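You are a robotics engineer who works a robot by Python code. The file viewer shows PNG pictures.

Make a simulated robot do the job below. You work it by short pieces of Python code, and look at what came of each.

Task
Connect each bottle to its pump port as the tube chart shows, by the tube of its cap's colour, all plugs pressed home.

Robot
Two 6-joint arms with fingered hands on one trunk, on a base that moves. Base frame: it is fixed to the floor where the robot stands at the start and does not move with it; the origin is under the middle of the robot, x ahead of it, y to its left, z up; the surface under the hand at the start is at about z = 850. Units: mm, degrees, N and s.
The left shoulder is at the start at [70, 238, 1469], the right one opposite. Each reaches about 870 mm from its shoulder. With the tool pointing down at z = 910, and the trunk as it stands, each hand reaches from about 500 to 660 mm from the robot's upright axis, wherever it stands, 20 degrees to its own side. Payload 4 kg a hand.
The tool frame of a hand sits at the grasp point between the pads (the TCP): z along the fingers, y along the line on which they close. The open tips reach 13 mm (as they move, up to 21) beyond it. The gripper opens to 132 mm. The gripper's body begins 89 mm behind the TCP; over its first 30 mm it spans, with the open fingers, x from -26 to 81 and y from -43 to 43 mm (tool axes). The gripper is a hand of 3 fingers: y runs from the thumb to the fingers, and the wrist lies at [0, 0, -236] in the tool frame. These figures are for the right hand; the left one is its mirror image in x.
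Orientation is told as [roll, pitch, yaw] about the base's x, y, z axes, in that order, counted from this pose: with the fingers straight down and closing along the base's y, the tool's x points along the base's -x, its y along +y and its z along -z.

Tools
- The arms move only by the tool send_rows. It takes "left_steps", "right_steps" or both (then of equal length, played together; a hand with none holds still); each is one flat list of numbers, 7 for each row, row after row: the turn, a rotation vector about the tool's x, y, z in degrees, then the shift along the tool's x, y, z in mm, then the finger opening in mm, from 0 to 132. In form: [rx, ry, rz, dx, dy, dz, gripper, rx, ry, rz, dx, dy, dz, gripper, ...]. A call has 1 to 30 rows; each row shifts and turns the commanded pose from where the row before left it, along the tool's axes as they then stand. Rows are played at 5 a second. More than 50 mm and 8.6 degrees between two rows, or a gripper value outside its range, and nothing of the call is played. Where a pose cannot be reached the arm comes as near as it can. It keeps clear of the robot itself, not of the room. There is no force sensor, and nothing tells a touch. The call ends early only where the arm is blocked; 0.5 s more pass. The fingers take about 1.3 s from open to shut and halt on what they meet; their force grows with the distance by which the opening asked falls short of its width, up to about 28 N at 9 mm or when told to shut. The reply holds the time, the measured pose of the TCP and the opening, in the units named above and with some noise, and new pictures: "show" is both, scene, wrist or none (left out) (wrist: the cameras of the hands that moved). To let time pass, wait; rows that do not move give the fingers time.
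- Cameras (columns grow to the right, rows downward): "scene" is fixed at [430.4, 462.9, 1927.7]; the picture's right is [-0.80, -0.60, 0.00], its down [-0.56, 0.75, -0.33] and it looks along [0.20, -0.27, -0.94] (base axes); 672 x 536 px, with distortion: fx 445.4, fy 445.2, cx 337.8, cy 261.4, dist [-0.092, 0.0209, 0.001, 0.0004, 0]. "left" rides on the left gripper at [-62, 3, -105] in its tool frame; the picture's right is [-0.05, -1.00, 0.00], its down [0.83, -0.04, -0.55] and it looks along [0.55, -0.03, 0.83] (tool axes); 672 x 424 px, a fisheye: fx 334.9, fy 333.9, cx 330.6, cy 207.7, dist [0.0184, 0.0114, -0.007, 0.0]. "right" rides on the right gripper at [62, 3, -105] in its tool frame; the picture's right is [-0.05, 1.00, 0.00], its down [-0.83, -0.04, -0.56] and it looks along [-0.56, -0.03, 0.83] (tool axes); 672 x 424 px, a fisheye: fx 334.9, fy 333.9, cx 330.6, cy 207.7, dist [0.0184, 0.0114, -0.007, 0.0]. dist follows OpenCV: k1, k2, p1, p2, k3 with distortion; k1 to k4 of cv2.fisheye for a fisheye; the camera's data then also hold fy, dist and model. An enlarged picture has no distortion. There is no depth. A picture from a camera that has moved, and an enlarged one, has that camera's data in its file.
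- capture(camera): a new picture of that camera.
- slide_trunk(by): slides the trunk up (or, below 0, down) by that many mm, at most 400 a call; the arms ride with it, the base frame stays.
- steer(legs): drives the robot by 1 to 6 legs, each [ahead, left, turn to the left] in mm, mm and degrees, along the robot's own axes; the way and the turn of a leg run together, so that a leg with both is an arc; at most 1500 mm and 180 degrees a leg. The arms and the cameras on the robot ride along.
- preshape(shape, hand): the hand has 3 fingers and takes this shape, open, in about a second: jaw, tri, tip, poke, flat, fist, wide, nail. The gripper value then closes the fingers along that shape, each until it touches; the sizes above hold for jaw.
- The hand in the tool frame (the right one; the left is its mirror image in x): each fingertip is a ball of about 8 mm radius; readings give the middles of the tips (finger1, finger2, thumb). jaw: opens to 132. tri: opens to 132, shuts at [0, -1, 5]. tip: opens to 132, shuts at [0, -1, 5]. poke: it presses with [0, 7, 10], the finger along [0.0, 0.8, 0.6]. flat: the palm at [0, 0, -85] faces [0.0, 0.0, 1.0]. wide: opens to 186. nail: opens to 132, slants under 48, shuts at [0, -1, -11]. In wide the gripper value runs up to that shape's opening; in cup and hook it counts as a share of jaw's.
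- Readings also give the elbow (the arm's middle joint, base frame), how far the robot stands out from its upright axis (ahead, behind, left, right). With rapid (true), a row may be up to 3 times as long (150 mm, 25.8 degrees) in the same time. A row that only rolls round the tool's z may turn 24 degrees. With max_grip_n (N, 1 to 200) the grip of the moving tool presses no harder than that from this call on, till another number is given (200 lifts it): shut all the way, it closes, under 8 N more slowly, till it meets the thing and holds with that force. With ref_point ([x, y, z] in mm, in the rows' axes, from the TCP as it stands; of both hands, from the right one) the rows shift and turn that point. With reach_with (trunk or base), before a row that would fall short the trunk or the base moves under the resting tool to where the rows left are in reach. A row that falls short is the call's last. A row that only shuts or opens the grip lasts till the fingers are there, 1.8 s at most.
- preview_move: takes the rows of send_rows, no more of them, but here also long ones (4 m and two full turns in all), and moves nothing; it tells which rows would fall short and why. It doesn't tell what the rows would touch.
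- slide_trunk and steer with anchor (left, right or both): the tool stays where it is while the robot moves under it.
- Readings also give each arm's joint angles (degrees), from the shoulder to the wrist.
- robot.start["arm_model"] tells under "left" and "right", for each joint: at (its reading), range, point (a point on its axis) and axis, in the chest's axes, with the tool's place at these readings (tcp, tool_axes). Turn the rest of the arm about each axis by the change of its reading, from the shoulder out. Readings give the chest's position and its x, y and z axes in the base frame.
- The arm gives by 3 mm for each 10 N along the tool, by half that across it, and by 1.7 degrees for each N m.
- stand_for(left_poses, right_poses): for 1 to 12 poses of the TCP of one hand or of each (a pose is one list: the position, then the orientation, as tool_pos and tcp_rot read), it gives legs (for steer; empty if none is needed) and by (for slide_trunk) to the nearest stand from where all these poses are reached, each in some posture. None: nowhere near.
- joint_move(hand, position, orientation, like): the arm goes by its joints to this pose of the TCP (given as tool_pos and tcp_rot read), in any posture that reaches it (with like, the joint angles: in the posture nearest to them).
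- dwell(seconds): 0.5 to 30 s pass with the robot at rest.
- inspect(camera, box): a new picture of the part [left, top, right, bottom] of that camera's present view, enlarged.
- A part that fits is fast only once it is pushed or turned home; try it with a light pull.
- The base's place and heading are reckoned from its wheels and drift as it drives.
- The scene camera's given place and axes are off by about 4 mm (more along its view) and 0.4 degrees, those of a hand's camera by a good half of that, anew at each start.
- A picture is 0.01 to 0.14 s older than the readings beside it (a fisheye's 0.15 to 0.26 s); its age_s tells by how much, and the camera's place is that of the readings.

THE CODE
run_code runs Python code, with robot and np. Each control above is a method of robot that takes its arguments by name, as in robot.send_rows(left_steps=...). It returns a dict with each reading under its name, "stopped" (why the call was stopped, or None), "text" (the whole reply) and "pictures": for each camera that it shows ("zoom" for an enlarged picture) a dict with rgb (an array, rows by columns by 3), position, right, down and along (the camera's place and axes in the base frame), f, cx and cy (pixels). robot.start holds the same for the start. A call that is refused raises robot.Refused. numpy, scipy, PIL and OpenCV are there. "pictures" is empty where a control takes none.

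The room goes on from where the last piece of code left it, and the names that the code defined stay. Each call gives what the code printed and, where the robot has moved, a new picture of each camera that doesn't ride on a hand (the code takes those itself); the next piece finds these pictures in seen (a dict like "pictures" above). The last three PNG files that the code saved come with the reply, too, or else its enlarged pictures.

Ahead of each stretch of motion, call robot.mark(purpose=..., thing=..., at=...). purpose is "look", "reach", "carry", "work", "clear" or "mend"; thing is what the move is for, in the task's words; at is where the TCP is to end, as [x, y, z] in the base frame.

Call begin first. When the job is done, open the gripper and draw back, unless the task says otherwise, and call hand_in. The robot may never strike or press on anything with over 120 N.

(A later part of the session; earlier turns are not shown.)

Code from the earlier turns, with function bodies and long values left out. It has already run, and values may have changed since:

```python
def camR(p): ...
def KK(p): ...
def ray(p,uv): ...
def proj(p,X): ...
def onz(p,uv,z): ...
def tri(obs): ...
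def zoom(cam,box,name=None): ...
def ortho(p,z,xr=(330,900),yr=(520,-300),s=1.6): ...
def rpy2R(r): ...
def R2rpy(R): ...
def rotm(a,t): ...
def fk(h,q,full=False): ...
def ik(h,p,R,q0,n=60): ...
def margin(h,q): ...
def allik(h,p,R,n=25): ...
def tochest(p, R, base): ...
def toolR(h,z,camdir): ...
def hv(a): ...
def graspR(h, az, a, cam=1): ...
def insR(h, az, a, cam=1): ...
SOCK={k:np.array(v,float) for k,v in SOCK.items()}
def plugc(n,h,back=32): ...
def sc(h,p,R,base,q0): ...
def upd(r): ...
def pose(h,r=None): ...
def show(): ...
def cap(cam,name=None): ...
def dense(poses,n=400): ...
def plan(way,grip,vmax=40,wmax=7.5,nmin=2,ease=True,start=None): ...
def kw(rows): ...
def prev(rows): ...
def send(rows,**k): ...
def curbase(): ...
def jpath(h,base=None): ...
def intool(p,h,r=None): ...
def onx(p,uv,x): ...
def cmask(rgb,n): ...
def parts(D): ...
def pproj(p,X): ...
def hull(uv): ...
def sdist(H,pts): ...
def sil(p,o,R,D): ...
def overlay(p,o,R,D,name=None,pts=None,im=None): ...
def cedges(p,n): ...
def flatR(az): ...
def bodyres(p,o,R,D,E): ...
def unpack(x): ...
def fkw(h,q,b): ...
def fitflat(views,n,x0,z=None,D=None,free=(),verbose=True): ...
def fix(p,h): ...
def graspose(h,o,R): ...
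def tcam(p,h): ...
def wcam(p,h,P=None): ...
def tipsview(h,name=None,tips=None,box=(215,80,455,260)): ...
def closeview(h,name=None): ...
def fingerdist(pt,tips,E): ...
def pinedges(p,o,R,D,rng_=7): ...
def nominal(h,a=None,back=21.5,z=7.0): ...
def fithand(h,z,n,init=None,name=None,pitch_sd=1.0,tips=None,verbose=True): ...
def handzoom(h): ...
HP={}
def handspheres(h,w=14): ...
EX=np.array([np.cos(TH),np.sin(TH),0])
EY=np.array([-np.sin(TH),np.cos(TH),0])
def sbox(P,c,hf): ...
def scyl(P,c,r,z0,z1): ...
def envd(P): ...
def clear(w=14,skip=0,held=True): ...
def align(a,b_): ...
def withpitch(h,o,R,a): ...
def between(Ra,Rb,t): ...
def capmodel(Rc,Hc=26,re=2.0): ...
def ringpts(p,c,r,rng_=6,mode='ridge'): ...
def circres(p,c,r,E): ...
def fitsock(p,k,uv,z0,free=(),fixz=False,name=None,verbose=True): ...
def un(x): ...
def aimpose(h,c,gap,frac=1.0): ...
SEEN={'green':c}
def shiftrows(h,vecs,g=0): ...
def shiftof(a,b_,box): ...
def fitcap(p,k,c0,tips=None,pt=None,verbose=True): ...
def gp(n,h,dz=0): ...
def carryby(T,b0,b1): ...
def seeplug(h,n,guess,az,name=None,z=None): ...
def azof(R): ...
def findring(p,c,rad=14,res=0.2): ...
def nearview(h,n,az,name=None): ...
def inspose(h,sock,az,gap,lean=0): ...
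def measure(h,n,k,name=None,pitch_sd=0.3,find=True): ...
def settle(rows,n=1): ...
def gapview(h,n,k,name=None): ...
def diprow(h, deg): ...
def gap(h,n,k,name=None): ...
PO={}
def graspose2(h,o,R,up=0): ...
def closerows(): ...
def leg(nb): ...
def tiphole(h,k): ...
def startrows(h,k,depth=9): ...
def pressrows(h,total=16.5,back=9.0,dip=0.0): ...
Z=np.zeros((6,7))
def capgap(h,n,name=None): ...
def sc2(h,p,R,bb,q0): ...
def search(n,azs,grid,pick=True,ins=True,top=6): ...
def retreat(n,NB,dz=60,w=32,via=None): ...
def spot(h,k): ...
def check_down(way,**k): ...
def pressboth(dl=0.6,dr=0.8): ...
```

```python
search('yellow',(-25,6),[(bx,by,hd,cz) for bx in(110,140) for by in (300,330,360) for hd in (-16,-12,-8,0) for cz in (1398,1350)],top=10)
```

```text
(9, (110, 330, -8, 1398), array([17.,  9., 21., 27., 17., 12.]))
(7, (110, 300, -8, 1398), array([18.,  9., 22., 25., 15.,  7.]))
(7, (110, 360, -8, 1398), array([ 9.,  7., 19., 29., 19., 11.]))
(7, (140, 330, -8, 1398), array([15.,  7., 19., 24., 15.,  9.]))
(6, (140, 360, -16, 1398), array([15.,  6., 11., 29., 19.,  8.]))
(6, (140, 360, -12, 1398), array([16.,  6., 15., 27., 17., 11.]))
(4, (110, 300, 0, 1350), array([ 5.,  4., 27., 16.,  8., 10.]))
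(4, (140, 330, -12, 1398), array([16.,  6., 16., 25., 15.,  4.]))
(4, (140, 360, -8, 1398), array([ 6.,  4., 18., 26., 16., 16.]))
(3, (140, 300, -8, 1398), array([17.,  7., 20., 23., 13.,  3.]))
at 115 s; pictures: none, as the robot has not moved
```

```python
DONE=['green',1,'blue',5,'red',2]
NB=(120,330,-8)
rows,pv=retreat('yellow',NB,w=30)
print([carryby(gp('yellow',h,60),NB,curbase())[0] for h in('left','right')])
```

```text
24 rows: every row is in reach
left fingertips at the last pose, as now bent (base frame): [[639.0, 612.0, 918.0], [638.0, 636.0, 920.0], [613.0, 621.0, 920.0]]
right fingertips at the last pose, as now bent (base frame): [[695.0, 17.0, 919.0], [698.0, -7.0, 920.0], [672.0, 2.0, 920.0]]
left {'magazine': (36, 3), 'red': (6, 1), 'plug red': (5, 1)}
right {'pump': (6, 1), 'plug 1': (32, 1), 'plug 2': (8, 1)}
hands apart 287
[[  16.    6.   71.   94.  -26.   -5.    0.   14.    1.   60.  119.  -23.  -38.    0.]
 [   4.   12.   88.   88.  -25.    8.    0.    0.    4.   80.  107.  -21.  -21.    0.]
 [  -3.   21.  102.   70.  -31.   32.    0.   -7.   13.   94.   78.  -26.   11.    0.]
 [   1.   26.  108.   56.  -51.   43.    0.   -2.   22.   99.   60.  -44.   27.    0.]
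 [  11.   21.  106.   44.  -79.   39.    0.   10.   24.   94.   50.  -68.   23.    0.]
 [  17.   13.  102.   29.  -97.   28.    0.   19.   21.   86.   38.  -86.   13.    0.]
 [  16.    6.   98.   13. -106.   17.    0.   24.   18.   80.   25.  -95.    1.    0.]
 [  14.   -0.   94.   -3. -108.    6.    0.   25.   16.   75.   12.  -99.   -9.    0.]]
[array([627.34, 622.53, 924.  ]), array([685.38,   3.7 , 924.  ])]
at 115 s; pictures: scene
```

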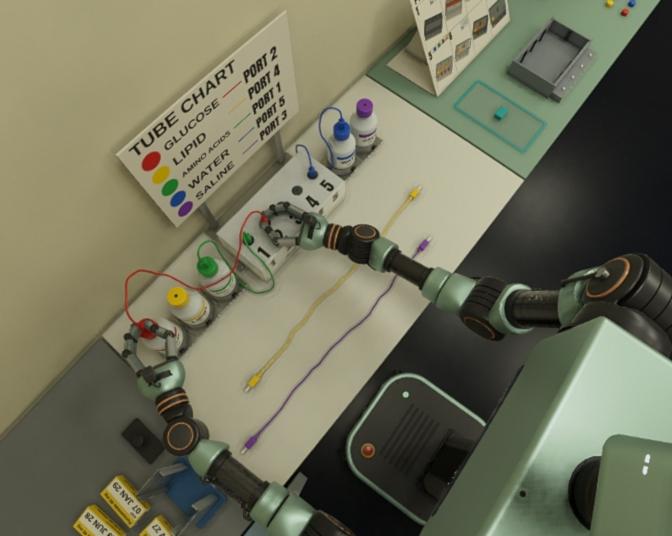

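```python
robot.mark(purpose='clear',thing='red tube plugs',at=[627,622,924])
r=send(rows); show()
robot.mark(purpose='reach',thing='yellow tube plugs',at=list(gp('yellow','left')[0].round()))
r=upd(robot.steer(legs=[leg(NB)])); show()
for h,nm in(('left','a.png'),('right','b.png')):
    p,az=plugc('yellow',h,16); PO[h]=seeplug(h,'yellow',np.r_[p[:2],857.5],az,nm)
zoom('scene',[115,180,315,380],'c.png');
```

```text
left [628.5, 622.4, 924.3] [0.3, 4.0, -84.3] w 29.6 q [14.0, -1.1, 0.0, 93.4, -5.3, -107.3, 4.6] [[-11.8, 23.6, 4.9], [11.8, 23.3, 4.7], [1.2, -23.3, 4.1]]
right [684.0, 3.7, 924.0] [0.1, -3.6, -84.7] w 30.5 q [25.1, 16.0, 0.0, 74.9, 11.0, -99.6, -10.4] [[11.9, 22.8, 5.1], [-12.3, 23.0, 5.4], [0.1, -24.3, 4.6]]
t 120.7 base [140.5, 375.9, -0.1] chest [142.4, 375.3, 1397.7]
left [635.8, 505.9, 923.3] [0.4, 4.1, -92.2] w 29.6 q [13.9, -1.1, 0.0, 93.5, -5.3, -107.3, 4.7] [[-11.8, 23.6, 4.9], [11.8, 23.3, 4.7], [1.2, -23.3, 4.1]]
right [607.4, -116.1, 922.7] [0.0, -3.8, -92.7] w 30.5 q [25.3, 15.8, 0.0, 74.5, 10.7, -99.5, -10.5] [[11.9, 22.8, 5.1], [-12.3, 23.0, 5.4], [0.1, -24.3, 4.6]]
t 122.3 base [115.4, 333.2, -8.1] chest [121.6, 329.9, 1398.6]
yellow front [643.46 532.11 857.34] az 86.85 rms 0.58 [335] {}
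  in tool [21.7   6.18 67.73] [1.   0.02 0.07]
yellow front [ 607.38 -128.48  857.52] az -93.51 rms 0.64 [321] {}
  in tool [-8.02  0.56 65.86] [-1.   -0.01  0.07]
at 122 s; pictures: scene, a.png, b.png, c.png
```

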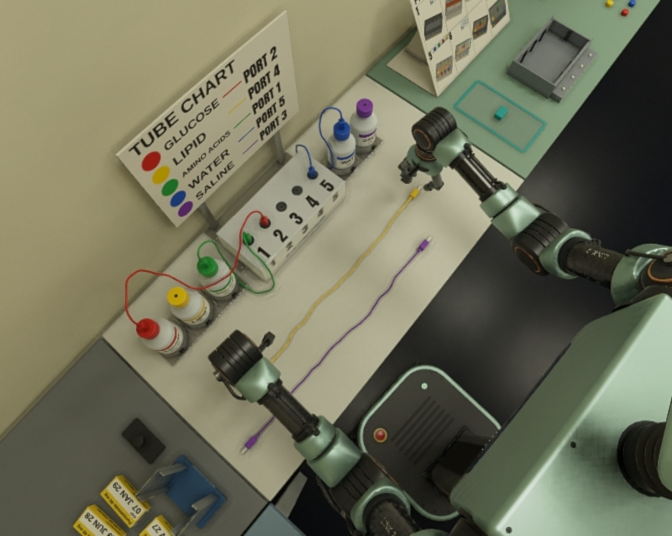

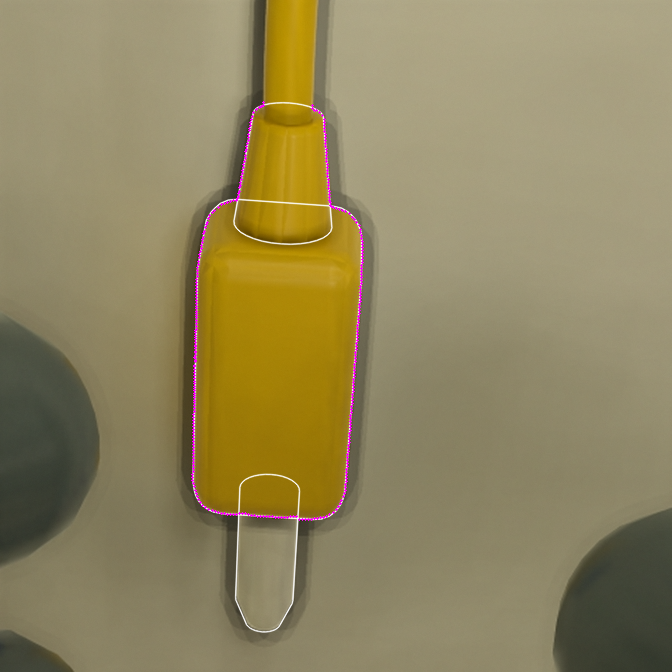

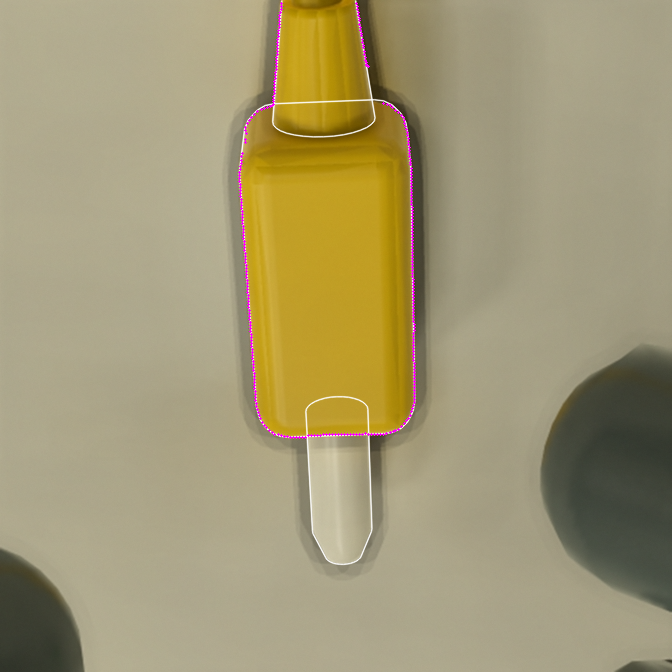

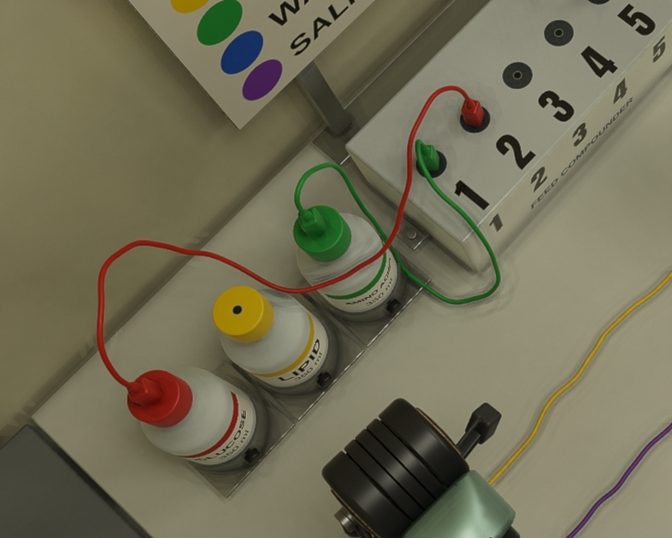

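```python
GT={'left':np.array([20.8,1.0,9.3]),'right':np.array([-20.7,0.1,9.7])}
G={h:graspose2(h,*PO[h],2.5) for h in PO}; print({h:G[h][0] for h in G})
r=send(settle(plan({h:[G[h]] for h in G},{'left':26,'right':26},vmax=22))); show()
for h,nm in(('left','a.png'),('right','b.png')): PO[h]=nearview(h,'yellow',azof(PO[h][1]),nm)
```

```text
{'left': array([641.29, 510.8 , 867.66]), 'right': array([ 608.59, -107.19,  868.25])}
left [641.5, 510.4, 868.5] [0.0, 4.1, -93.3] w 25.1 q [13.6, -0.2, 0.0, 83.7, -4.2, -97.5, 4.5] [[-12.3, 21.0, 5.7], [12.0, 20.6, 5.7], [0.1, -22.4, 3.9]]
right [608.5, -104.4, 867.7] [0.0, -3.8, -93.0] w 25.3 q [25.0, 13.2, 0.0, 65.8, 8.2, -90.5, -10.6] [[12.3, 19.8, 5.2], [-12.3, 21.0, 5.2], [-0.1, -22.3, 4.7]]
t 123.5 base [115.6, 333.5, -8.1] chest [120.2, 330.7, 1399.9]
yellow front [643.   529.31 859.21] az 86.76 rms 0.63 [344] {}
  in tool [18.25  0.41 10.62] [ 1.   -0.    0.07]
yellow front [ 606.22 -128.11  857.12] az -93.45 rms 0.66 [315] {}
  in tool [-23.04  -1.04  12.13] [-1.   -0.01  0.07]
at 124 s; pictures: scene, a.png, b.png
```

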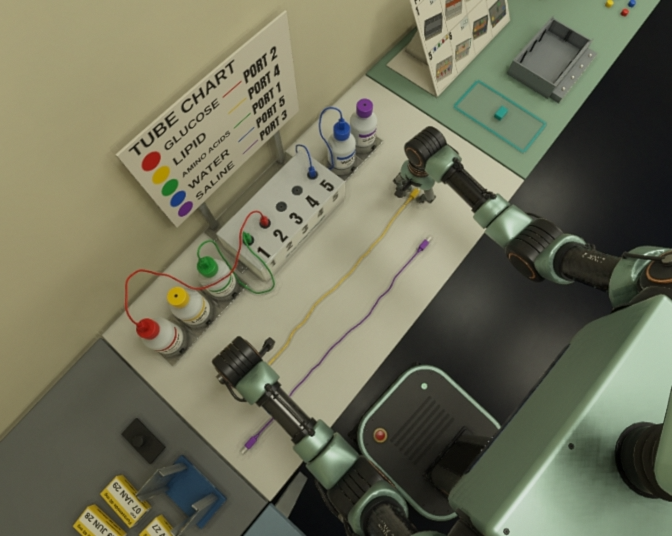

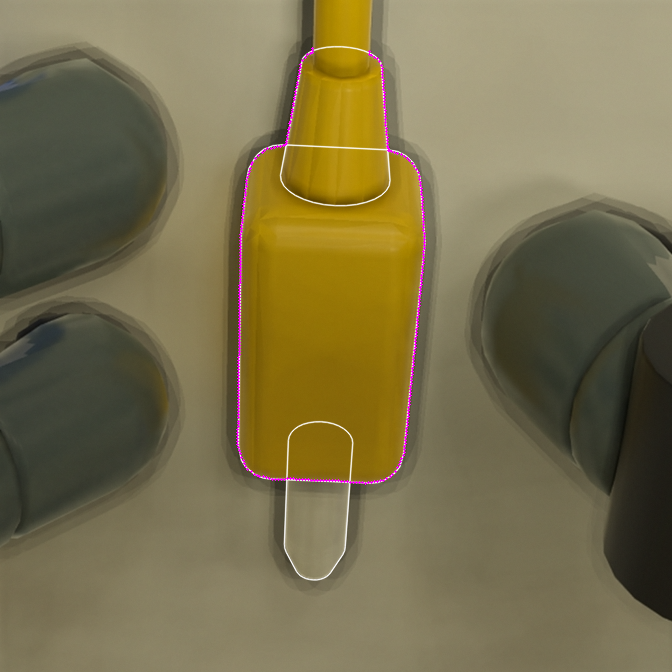

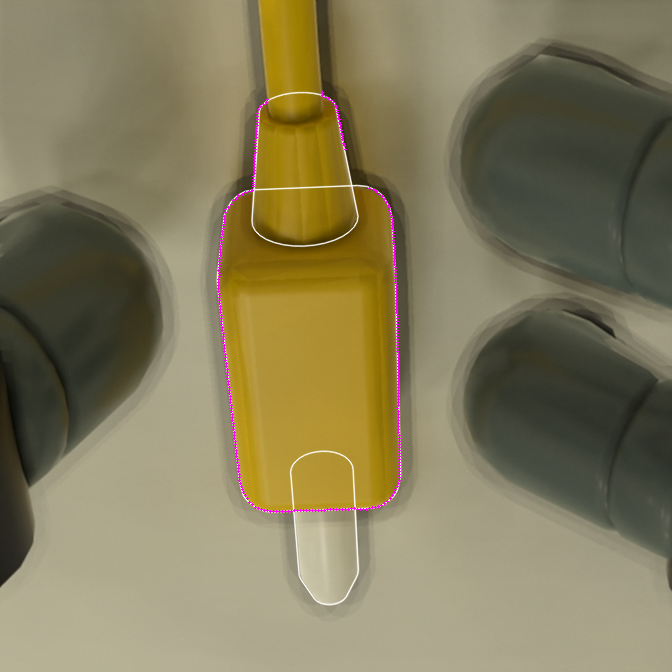

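```python
rows=closerows(); rows['left'][0,5]=2.6; rows['left'][0,3]+=0.6; rows['right'][0,5]=2.7; print(rows['left'][0],rows['right'][0])
r=send(rows,max_grip_n=7); show()
for h,nm in(('left','a.png'),('right','b.png')): HP[h]=fithand(h,handzoom(h),'yellow',nominal(h,4,21,8),nm,pitch_sd=0.3)
```

```text
[ 0.    0.    0.   -1.95 -0.59  2.6  21.  ] [ 0.    0.    0.   -2.34 -1.14  2.7  21.  ]
left [640.6, 509.5, 864.5] [0.2, 3.9, -93.2] w 11.7 q [13.5, -0.4, 0.0, 83.4, -4.3, -97.0, 4.5] [[-12.2, 11.9, 4.7], [12.3, 13.3, 5.1], [-1.0, -14.3, 3.8]]
right [606.1, -106.6, 866.6] [0.0, -3.8, -93.0] w 12.2 q [24.8, 13.4, 0.0, 65.5, 8.4, -90.1, -10.7] [[12.1, 13.0, 5.1], [-11.7, 13.9, 4.7], [-0.2, -12.9, 2.9]]
t 125.0 base [115.6, 333.5, -8.1] chest [120.2, 330.8, 1399.9]
left front [21.51 -1.23  8.01] axis [ 0.99 -0.1   0.06] tip [37.55 -2.88  8.9 ] d(roll,pitch,yaw) [ 0.64  0.83 -5.88] rms 0.93 210 82
right front [-21.04  -1.81   9.61] axis [-0.99 -0.11  0.06] tip [-37.06  -3.6   10.59] d(roll,pitch,yaw) [-2.79 -0.49 -6.38] rms 0.73 229 82
at 125 s; pictures: scene, a.png, b.png
```

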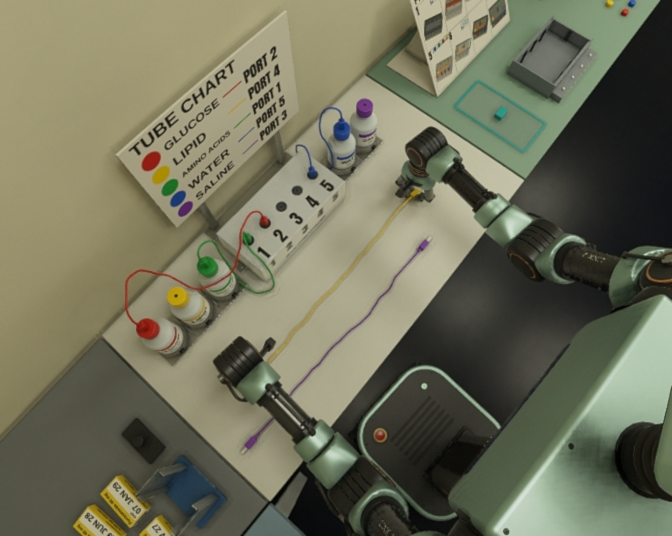

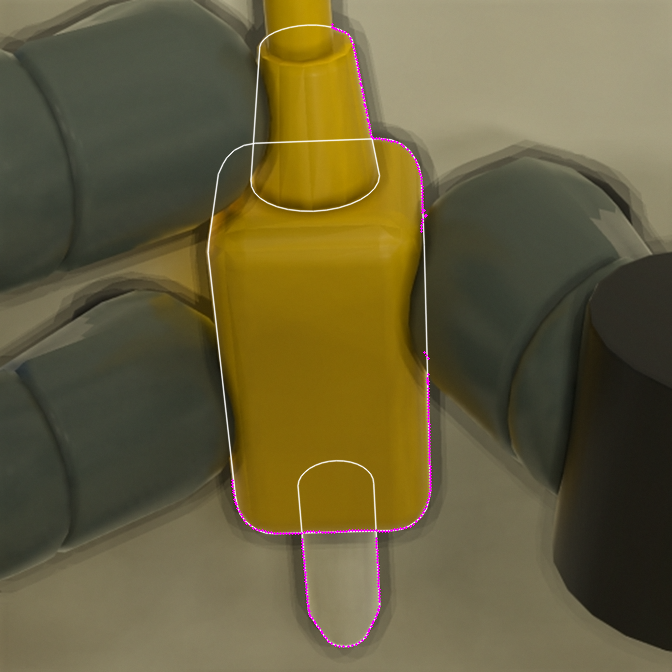

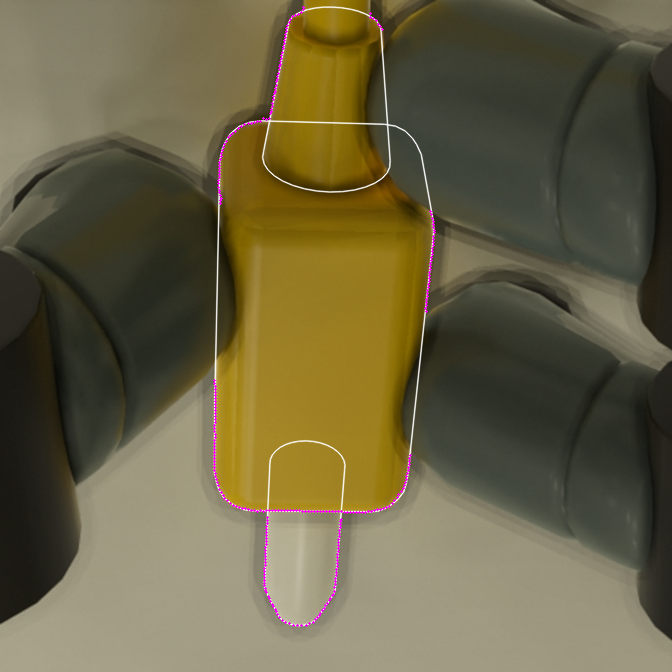

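```python
offs=np.array([1.5,2,0])
El=inspose('left',SOCK['yellow']+offs,-25,16,1.0); Er=inspose('right',SOCK[4]+offs,6,18,1.5)
(pl_,Rl_),(pr_,Rr_)=pose('left'),pose('right')
way={'left':[(pl_+[4,-6,60],between(Rl_,El[1],.15)),(np.array([690,505,1045.]),between(Rl_,El[1],.62)),(np.array([790,485,1078.]),between(Rl_,El[1],.93)),El],
     'right':[(pr_+[4,15,60],between(Rr_,Er[1],.15)),(np.array([675,20,1020.]),between(Rr_,Er[1],.62)),(np.array([785,80,1030.]),between(Rr_,Er[1],.93)),Er]}
rows,pv=check_down(way,vmax=30,wmax=6.5)
```

```text
24 rows: every row is in reach
left fingertips at the last pose, as now bent (base frame): [[863.0, 485.0, 1044.0], [862.0, 489.0, 1020.0], [850.0, 463.0, 1029.0]]
right fingertips at the last pose, as now bent (base frame): [[838.0, 81.0, 970.0], [836.0, 77.0, 947.0], [832.0, 105.0, 956.0]]
left {'table': (1, 0), 'yellow': (16, 22), 'plug red': (22, 22)}
right {'table': (3, 0), 'pump': (18, 22), 'plug 5': (12, 22)}
hands apart 309
[[ 14.  -1.  82.  -4. -96.   5.   0.  25.  13.  64.   8. -89. -11.   0.]
 [ 12.   2.  89.   2. -98.   8.   0.  23.  16.  72.  15. -91.  -7.   0.]
 [  9.   6.  99.  13. -98.  15.   0.  18.  21.  82.  28. -92.   3.   0.]
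 [  6.  12. 106.  24. -94.  24.   0.  14.  24.  90.  37. -88.  12.   0.]
 [  2.  19. 111.  35. -85.  33.   0.  10.  26.  97.  43. -81.  21.   0.]
 [ -1.  26. 114.  42. -74.  40.   0.   7.  25. 101.  45. -72.  28.   0.]
 [ -5.  30. 115.  47. -61.  46.   0.   4.  21. 103.  44. -63.  34.   0.]
 [ -7.  31. 115.  49. -49.  50.   0.   3.  15. 103.  42. -53.  37.   0.]
 [ -6.  27. 112.  50. -38.  50.   0.   4.   8.  99.  40. -42.  38.   0.]
 [ -2.  20. 105.  54. -30.  45.   0.   7.   1.  90.  43. -29.  34.   0.]
 [  6.  14.  91.  66. -23.  31.   0.  14.  -4.  73.  68. -15.   8.   0.]
 [ 12.  11.  81.  80. -20.  15.   0.  20.  -5.  58. 117. -13. -40.   0.]]
at 125 s; pictures: scene
```

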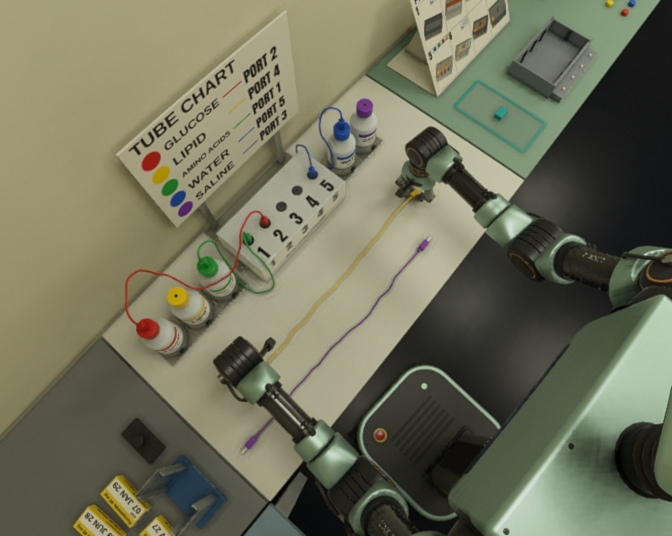

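```python
robot.mark(purpose='carry',thing='yellow tube to the lipid bottle and port 4',at=list(El[0].round()))
r=send(settle(rows,2)); show()
SEEN['yellow']=SOCK['yellow']+offs; SEEN[4]=SOCK[4]+offs
cl=measure('left','yellow','yellow','a.png'); cr=measure('right','yellow',4,'b.png'); zoom('scene',[135,140,345,350],'c.png');
```

```text
left [853.0, 476.7, 1068.6] [52.0, -82.4, -76.6] w 9.8 q [11.2, 11.1, 0.0, 82.8, 75.0, -19.4, 20.0] [[-12.2, 11.9, 4.7], [12.3, 13.3, 5.1], [-1.0, -14.3, 3.8]]
right [830.3, 92.1, 995.3] [53.1, 81.5, -121.0] w 10.3 q [19.4, -5.2, 0.0, 59.4, 114.0, -12.5, -37.2] [[11.7, 12.0, 5.4], [-12.1, 12.5, 4.9], [0.1, -13.2, 4.4]]
t 131.1 base [115.6, 333.5, -8.1] chest [122.2, 331.4, 1398.9]
yellow [ 858.17  473.04 1014.28] {} rms 0.77 195 60
left tip-hole [ 1.26  2.58 15.81] axis [-0.03  0.01 -1.  ] front in tool [21.8  -0.56  8.66] [ 0.99 -0.11  0.05] hand dip 4.7
4 [832.06  93.86 940.07] {} rms 0.86 60 60
right tip-hole [ 5.8  -1.63 16.45] axis [-0.05 -0.   -1.  ] front in tool [-21.74  -1.96  10.37] [-0.99 -0.12  0.04] hand dip 5.1
at 131 s; pictures: scene, a.png, b.png, c.png
```

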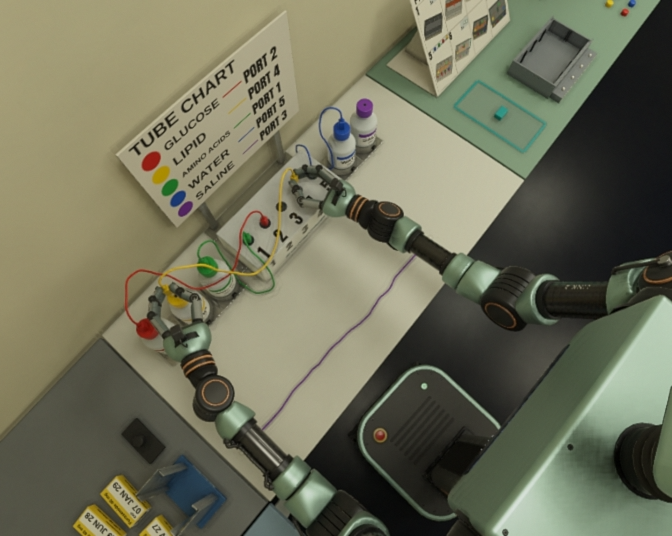

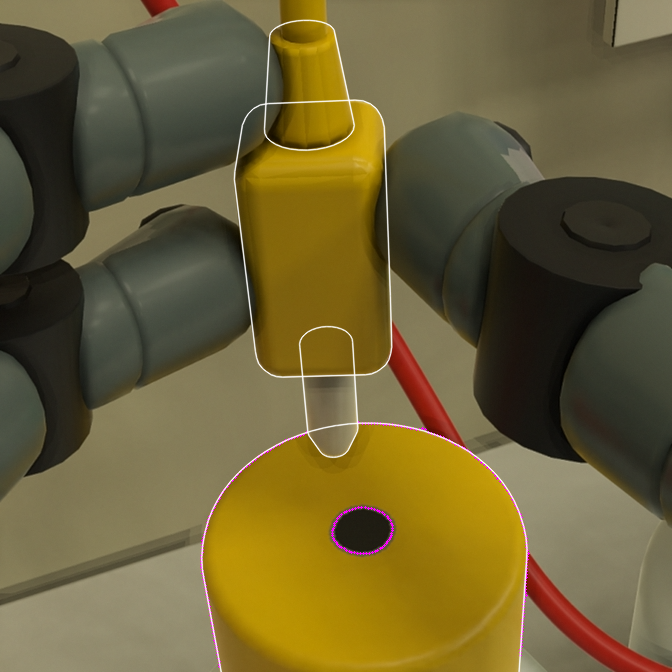

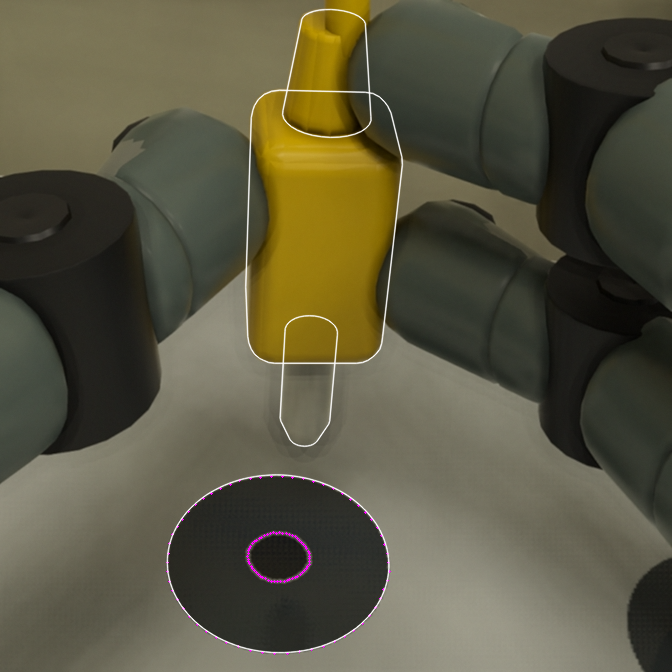

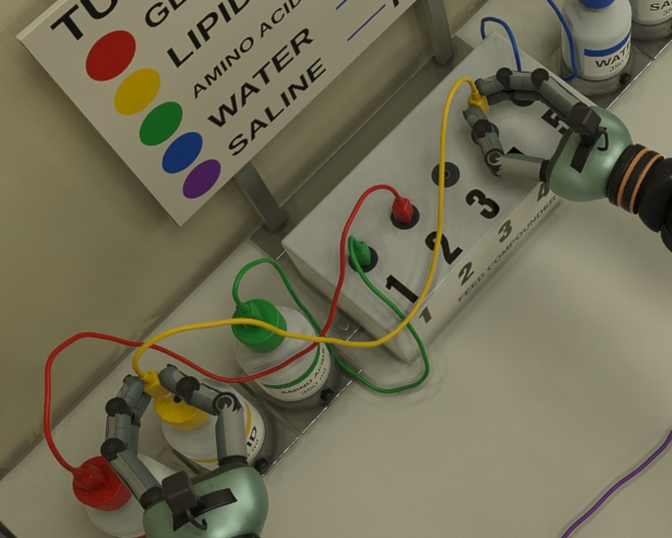

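```python
rows=plan({'left':[aimpose('left',cl,3.5,0.6)],'right':[aimpose('right',cr,3.5,0.4)]},{'left':0,'right':0},vmax=7)
r=send(settle(rows,2)); show()
cl=measure('left','yellow','yellow','a.png'); cr=measure('right','yellow',4,'b.png')
```

```text
left [850.7, 474.8, 1057.0] [59.5, -83.5, -84.3] w 9.2 q [11.1, 10.6, 0.0, 79.9, 87.0, -18.8, 7.4] [[-12.2, 11.9, 4.7], [12.1, 13.9, 4.8], [-1.0, -14.3, 3.8]]
right [822.5, 93.9, 981.4] [61.5, 82.2, -113.2] w 10.3 q [19.0, -5.2, 0.0, 56.4, 130.9, -14.9, -54.5] [[11.7, 12.0, 5.4], [-12.1, 12.5, 4.9], [0.1, -13.2, 4.4]]
t 132.4 base [115.6, 333.5, -8.1] chest [122.1, 331.6, 1398.9]
yellow [ 858.42  472.89 1013.98] {} rms 0.7 181 49
left tip-hole [-1.72  0.4   4.7 ] axis [-0.04 -0.   -1.  ] front in tool [21.81 -0.66  7.96] [ 0.99 -0.12  0.02] hand dip 3.3
4 [832.51  96.03 939.09] {} rms 0.87 55 45
right tip-hole [-1.48 -1.99  3.67] axis [-0.03 -0.   -1.  ] front in tool [-21.79  -1.98  10.42] [-0.99 -0.12  0.04] hand dip 3.7
at 132 s; pictures: scene, a.png, b.png
```

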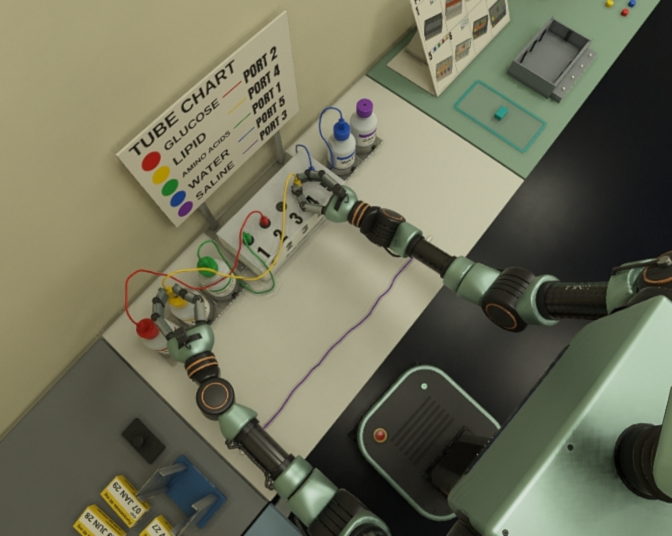

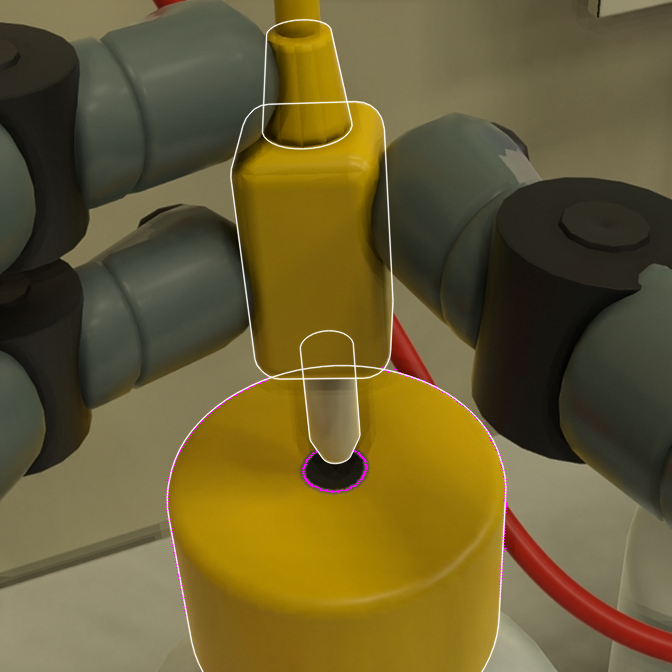

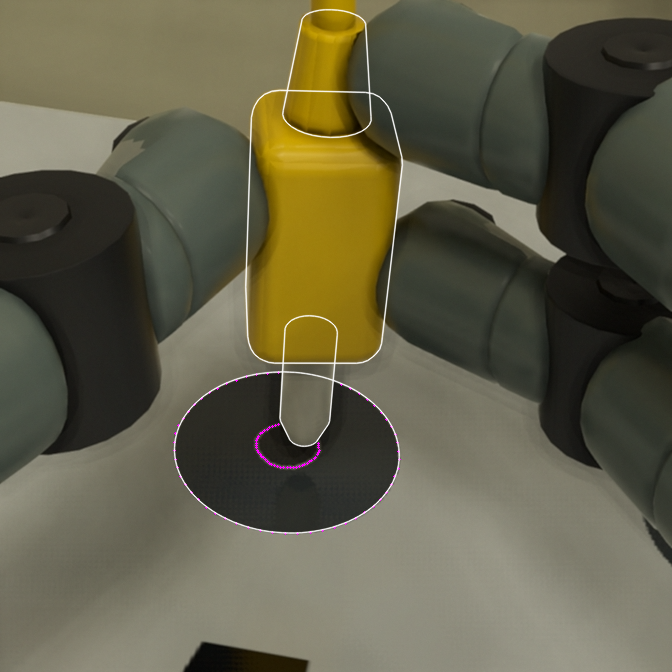

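```python
robot.mark(purpose='work',thing='press the yellow plugs home in the lipid bottle and port 4',at=[852,474,1036])
d=tiphole('right',4)
r=send(settle({'left':startrows('left','yellow',8),'right':shiftrows('right',[[-d[0],-d[1],-0.5],[0,0,-0.7],[0,0,0]])},2)); show()
zoom('left',[245,135,417,307],'a.png'); cr=measure('right','yellow',4,'b.png')
```

```text
left [851.3, 474.0, 1046.4] [61.5, -83.6, -86.3] w 10.3 q [11.7, 10.3, 0.0, 77.1, 93.7, -18.8, -0.1] [[-12.2, 11.9, 4.7], [11.8, 13.0, 5.9], [0.1, -13.3, 2.7]]
right [826.3, 95.5, 980.2] [61.6, 82.2, -113.1] w 10.3 q [19.9, -5.5, 0.0, 54.8, 133.2, -15.2, -57.0] [[11.7, 12.0, 5.4], [-12.1, 12.5, 4.9], [0.1, -13.2, 4.4]]
t 134.4 base [115.6, 333.5, -8.1] chest [120.0, 330.9, 1399.4]
4 [834.59  95.19 938.88] {} rms 0.87 55 48
right tip-hole [0.25 0.45 2.68] axis [-0.03 -0.   -1.  ] front in tool [-21.79  -1.98  10.43] [-0.99 -0.12  0.04] hand dip 3.7
at 134 s; pictures: scene, a.png, b.png
```

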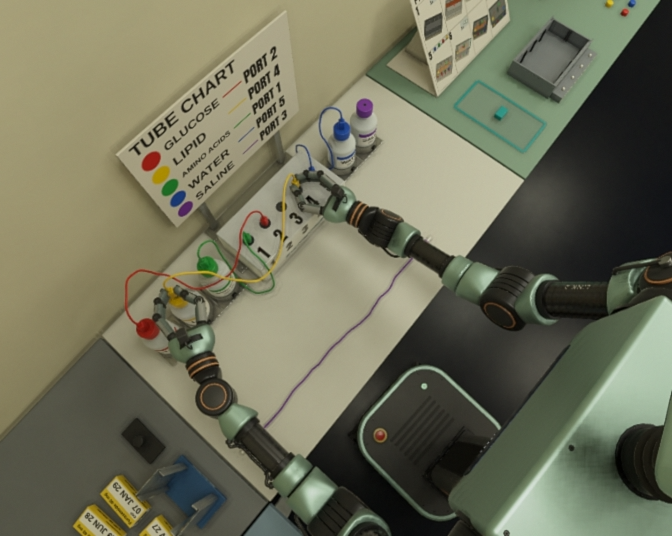

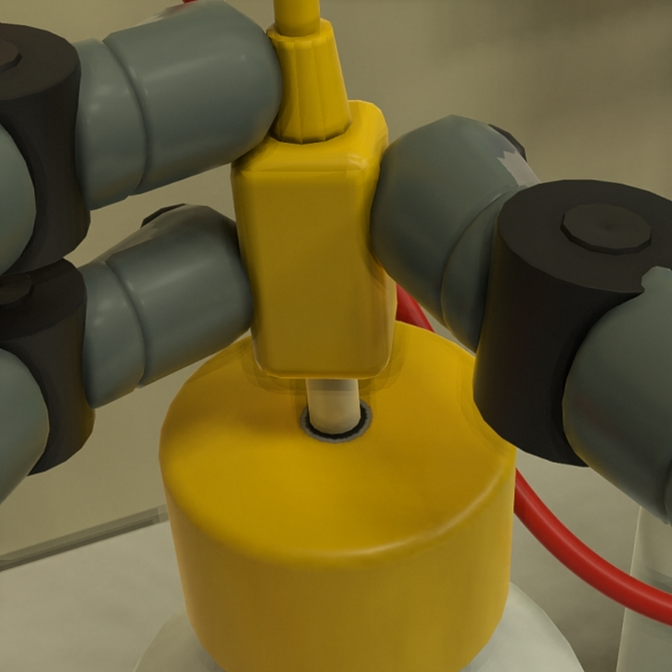

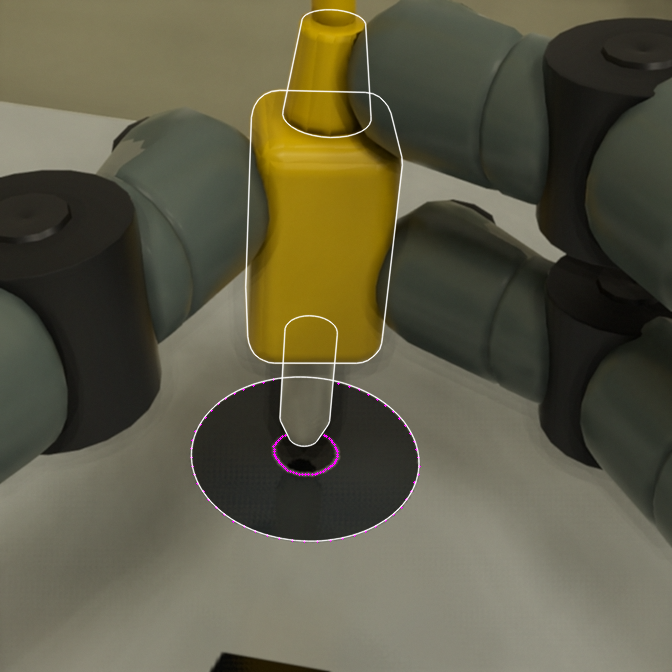

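```python
r=send(settle({'right':startrows('right',4),'left':shiftrows('left',[[0,0,-1],[0,0,0],[0,0,0]])})); show()
zoom('right',[245,135,417,307],'b.png');
```

```text
left [852.2, 474.0, 1045.1] [61.1, -83.5, -85.9] w 10.3 q [11.8, 10.2, 0.0, 76.8, 94.3, -18.8, -0.7] [[-12.2, 11.9, 4.7], [11.8, 13.0, 5.9], [0.1, -13.3, 2.7]]
right [825.9, 96.5, 971.0] [62.4, 82.3, -112.1] w 10.4 q [21.1, -5.2, 0.0, 50.8, 140.0, -17.4, -63.8] [[11.7, 12.0, 5.4], [-12.1, 12.5, 4.9], [0.1, -13.2, 4.4]]
t 135.7 base [115.6, 333.5, -8.1] chest [119.8, 331.1, 1399.4]
at 136 s; pictures: scene, b.png
```

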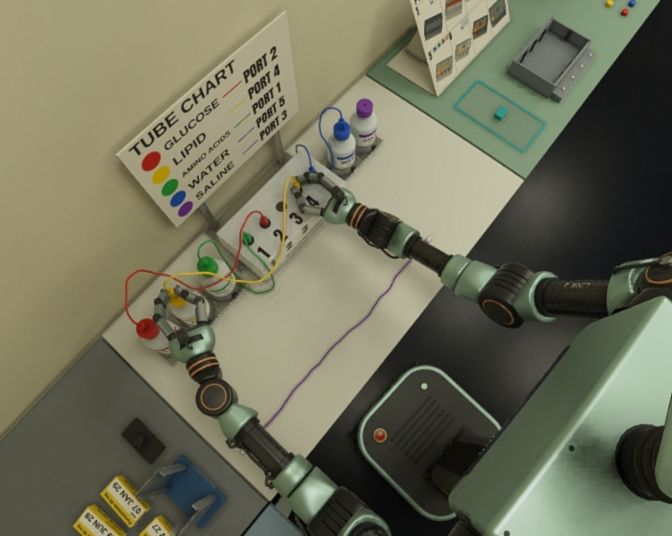

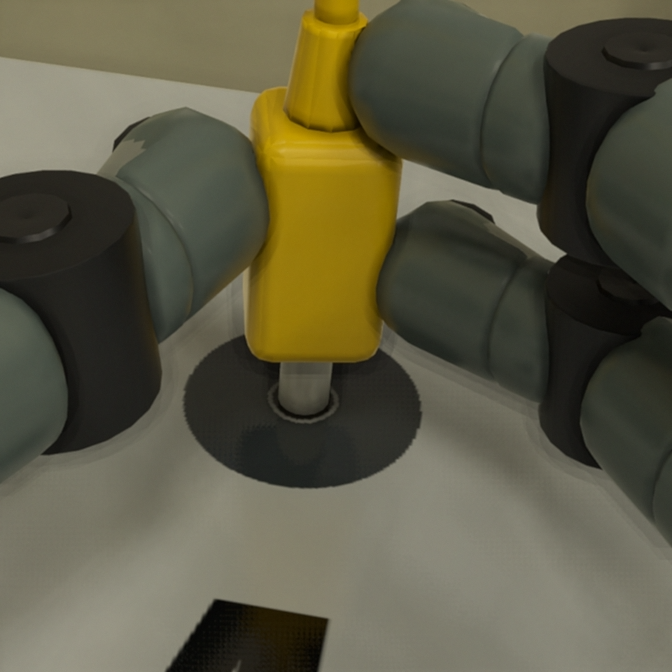

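```python
r=pressboth(0.3,0.5); show()
capgap('left','yellow','a.png'); g=gap('right','yellow',4,'b.png'); zoom('scene',[135,140,345,350],'c.png');
```

```text
left [851.0, 475.5, 1038.3] [58.4, -83.1, -83.2] w 9.1 q [11.5, 10.1, 0.0, 76.2, 95.4, -18.9, -2.3] [[-12.4, 11.7, 5.0], [11.7, 13.1, 3.9], [0.5, -12.8, 3.6]]
right [826.0, 94.5, 962.8] [57.0, 82.0, -117.7] w 10.6 q [21.2, -5.1, 0.0, 49.9, 140.3, -17.5, -64.1] [[11.9, 11.1, 4.8], [-12.1, 12.5, 4.9], [0.0, -11.8, 2.8]]
t 139.1 base [115.6, 333.5, -8.1] chest [122.9, 331.5, 1397.8]
left front z 1016.1 cap z 1014.0
right gap [0.2  0.03 0.2 ] front in tool [-21.71  -2.23  10.06] 28
at 139 s; pictures: scene, a.png, b.png, c.png
```

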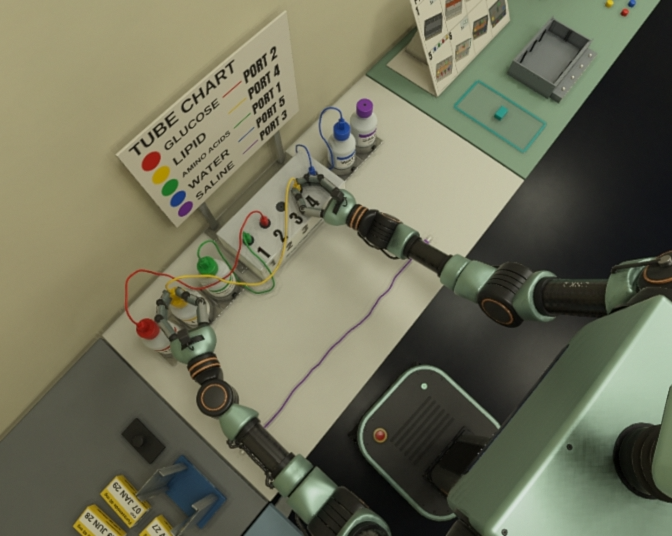

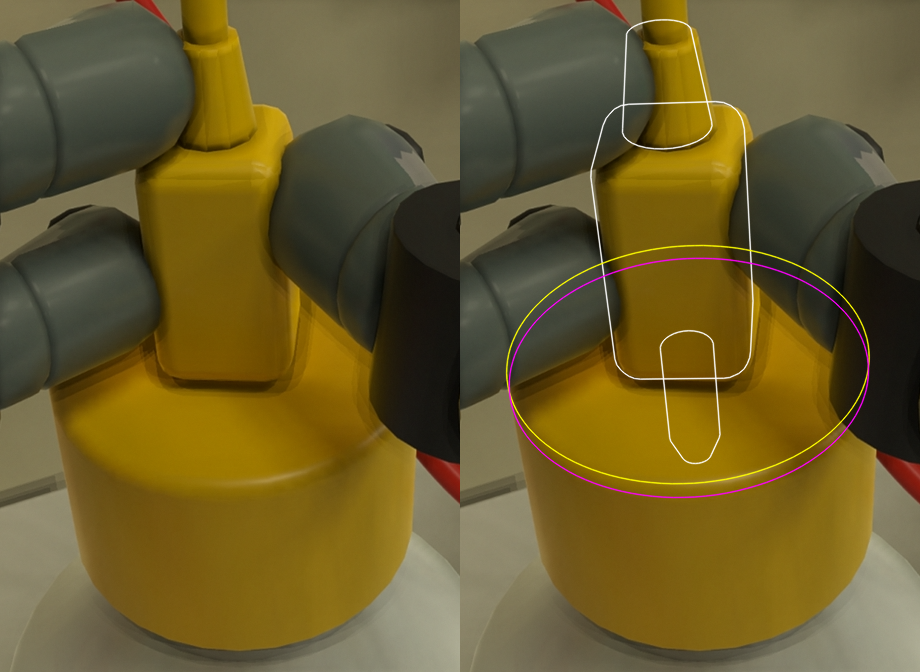

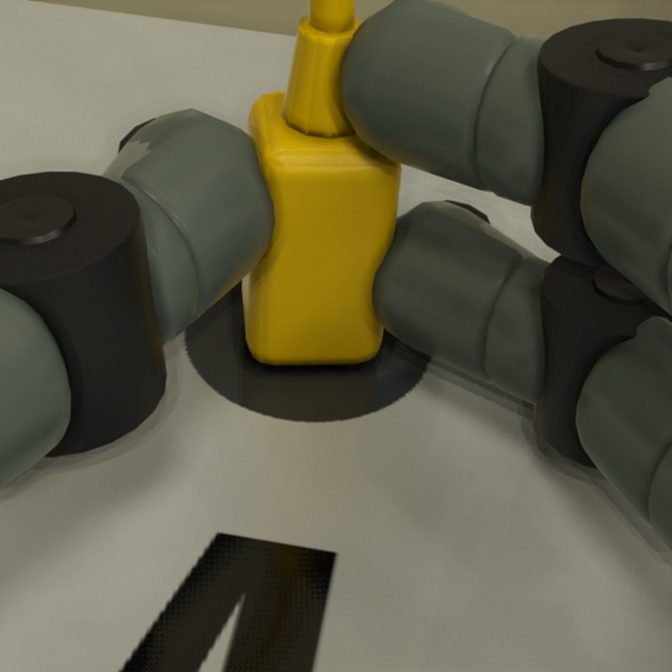

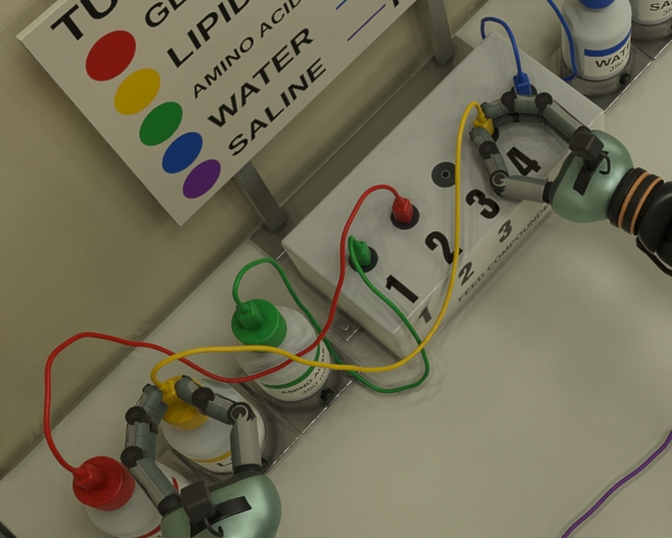

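```python
pr,_=cap('right','a.png'); pl,_=cap('left','b.png')
zy=zoom('scene',[225,165,335,295],'c.png')
```

```text
at 139 s; pictures: a.png, b.png, c.png
```

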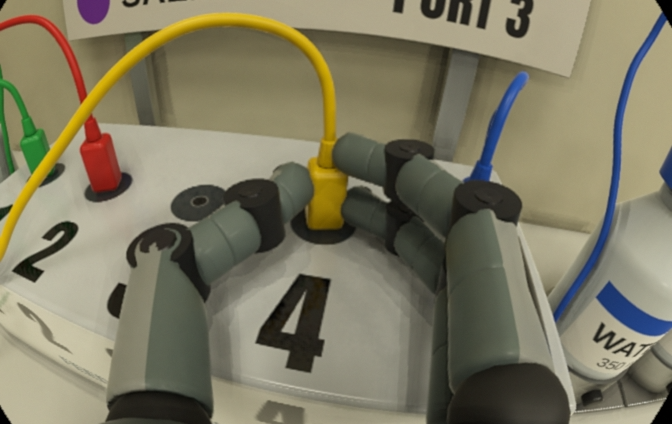

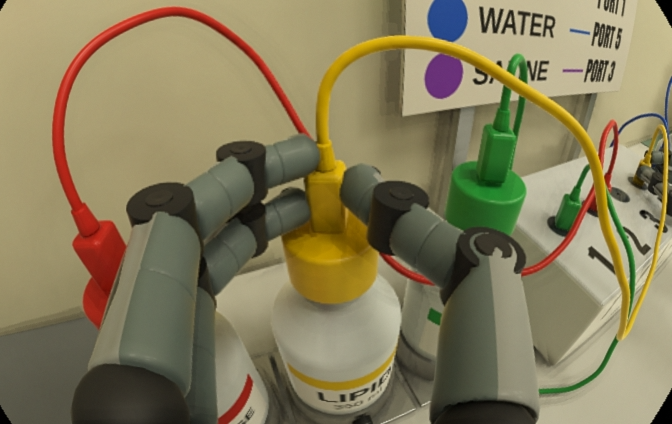

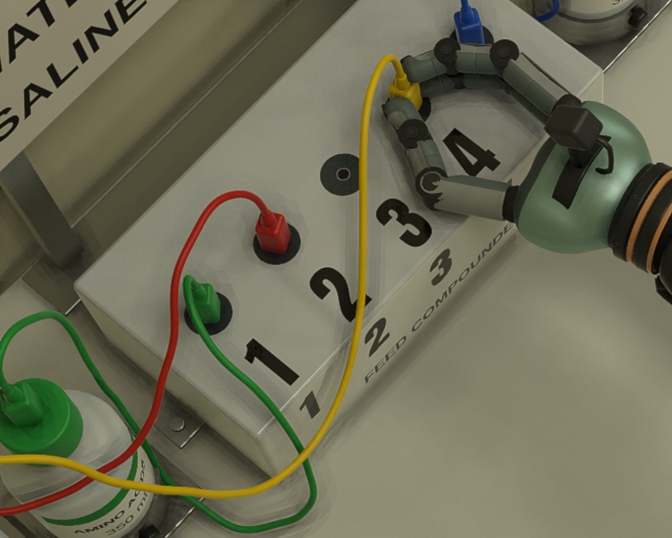

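```python
wr=wcam(pr,'right'); wr['position']=wr['position']-(SEEN[4]-SOCK[4])
sp=np.array([(402,68),(392,58),(378,68),(368,100),(364,150),(363,200),(363,250),(360,300),(354,350),(342,400),(320,440),(290,472),(250,490)],float)
sp=np.vstack([np.linspace(a,b_,15,endpoint=False) for a,b_ in zip(sp[:-1],sp[1:])])
YT=[]
for uv in [(328,100),(315,58),(280,28),(235,19),(190,22),(145,47),(105,85),(70,135),(35,182),(8,232)]:
    res=[tri([(wr,uv),(zy,s)]) for s in sp]; i=int(np.argmin([r_[1][0] for r_ in res])); X=res[i][0]; YT.append(X)
    print(uv,X,'rel port3',np.array([(X-SOCK[3])@EX,(X-SOCK[3])@EY,X[2]-940]).round(),res[i][1][0].round(1))
YT=np.array(YT)
```

```text
(328, 100) [836.36  93.38 994.5 ] rel port3 [  1. -57.  55.] 0.0
(315, 58) [ 833.95   98.37 1009.47] rel port3 [ -1. -52.  69.] 0.2
(280, 28) [ 831.06  109.04 1019.33] rel port3 [ -5. -42.  79.] 0.1
(235, 19) [ 826.71  122.2  1022.51] rel port3 [-10. -29.  83.] 0.2
(190, 22) [ 820.95  134.3  1022.86] rel port3 [-16. -17.  83.] 0.2
(145, 47) [ 813.64  146.19 1017.41] rel port3 [-24.  -6.  77.] 0.1
(105, 85) [ 806.45  158.28 1008.3 ] rel port3 [-32.   6.  68.] 0.1
(70, 135) [798.39 170.84 995.56] rel port3 [-41.  18.  56.] 0.2
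(35, 182) [788.08 186.21 982.88] rel port3 [-52.  33.  43.] 0.2
(8, 232) [777.35 203.39 966.96] rel port3 [-64.  49.  27.] 0.1
at 139 s; pictures: none, as the robot has not moved
```

```python
search('purple',(-9,25),[(bx,by,hd,1398) for bx in(60,90,115) for by in (300,333,360) for hd in (-8,0)],ins=False,top=18)
print()
search('purple',(-10,25),[(bx,by,hd,1398) for bx in(110,140) for by in (-130,-100,-70,-40,0) for hd in (0,6,12,18)],pick=False,top=8)
```

```text
(9, (60, 300, -8, 1398), array([21., 12., 13.,  9.]))
(9, (60, 333, -8, 1398), array([19., 10., 19.,  9.]))
(9, (60, 360, 0, 1398), array([19.,  9., 19., 10.]))
(8, (60, 333, 0, 1398), array([19., 10., 18.,  8.]))
(8, (60, 360, -8, 1398), array([18.,  8., 19., 10.]))
(8, (90, 333, 0, 1398), array([18.,  8., 17.,  8.]))
(8, (90, 360, 0, 1398), array([17.,  8., 19., 10.]))
(7, (60, 300, 0, 1398), array([20., 10., 17.,  7.]))
(7, (90, 300, -8, 1398), array([20., 12., 13.,  7.]))
(7, (90, 333, -8, 1398), array([18.,  9., 17.,  7.]))
(7, (90, 360, -8, 1398), array([17.,  7., 18.,  8.]))
(7, (115, 333, -8, 1398), array([18.,  9., 16.,  7.]))
(7, (115, 333, 0, 1398), array([17.,  7., 17.,  8.]))
(7, (115, 360, -8, 1398), array([17.,  7., 17.,  7.]))
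(7, (115, 360, 0, 1398), array([16.,  7., 19., 11.]))
(6, (90, 300, 0, 1398), array([18.,  9., 16.,  6.]))
(6, (115, 300, -8, 1398), array([21., 13., 14.,  6.]))
(6, (115, 300, 0, 1398), array([18.,  8., 16.,  6.]))

(16, (140, -40, 0, 1398), array([16., 17.]))
(13, (110, -70, 6, 1398), array([13., 20.]))
(13, (140, -100, 6, 1398), array([20., 13.]))
(13, (140, -70, 6, 1398), array([13., 19.]))
(12, (110, -100, 6, 1398), array([12., 15.]))
(12, (110, -40, 0, 1398), array([12., 17.]))
(12, (140, -130, 12, 1398), array([12., 13.]))
(12, (140, -100, 12, 1398), array([12., 13.]))
at 139 s; pictures: none, as the robot has not moved
```

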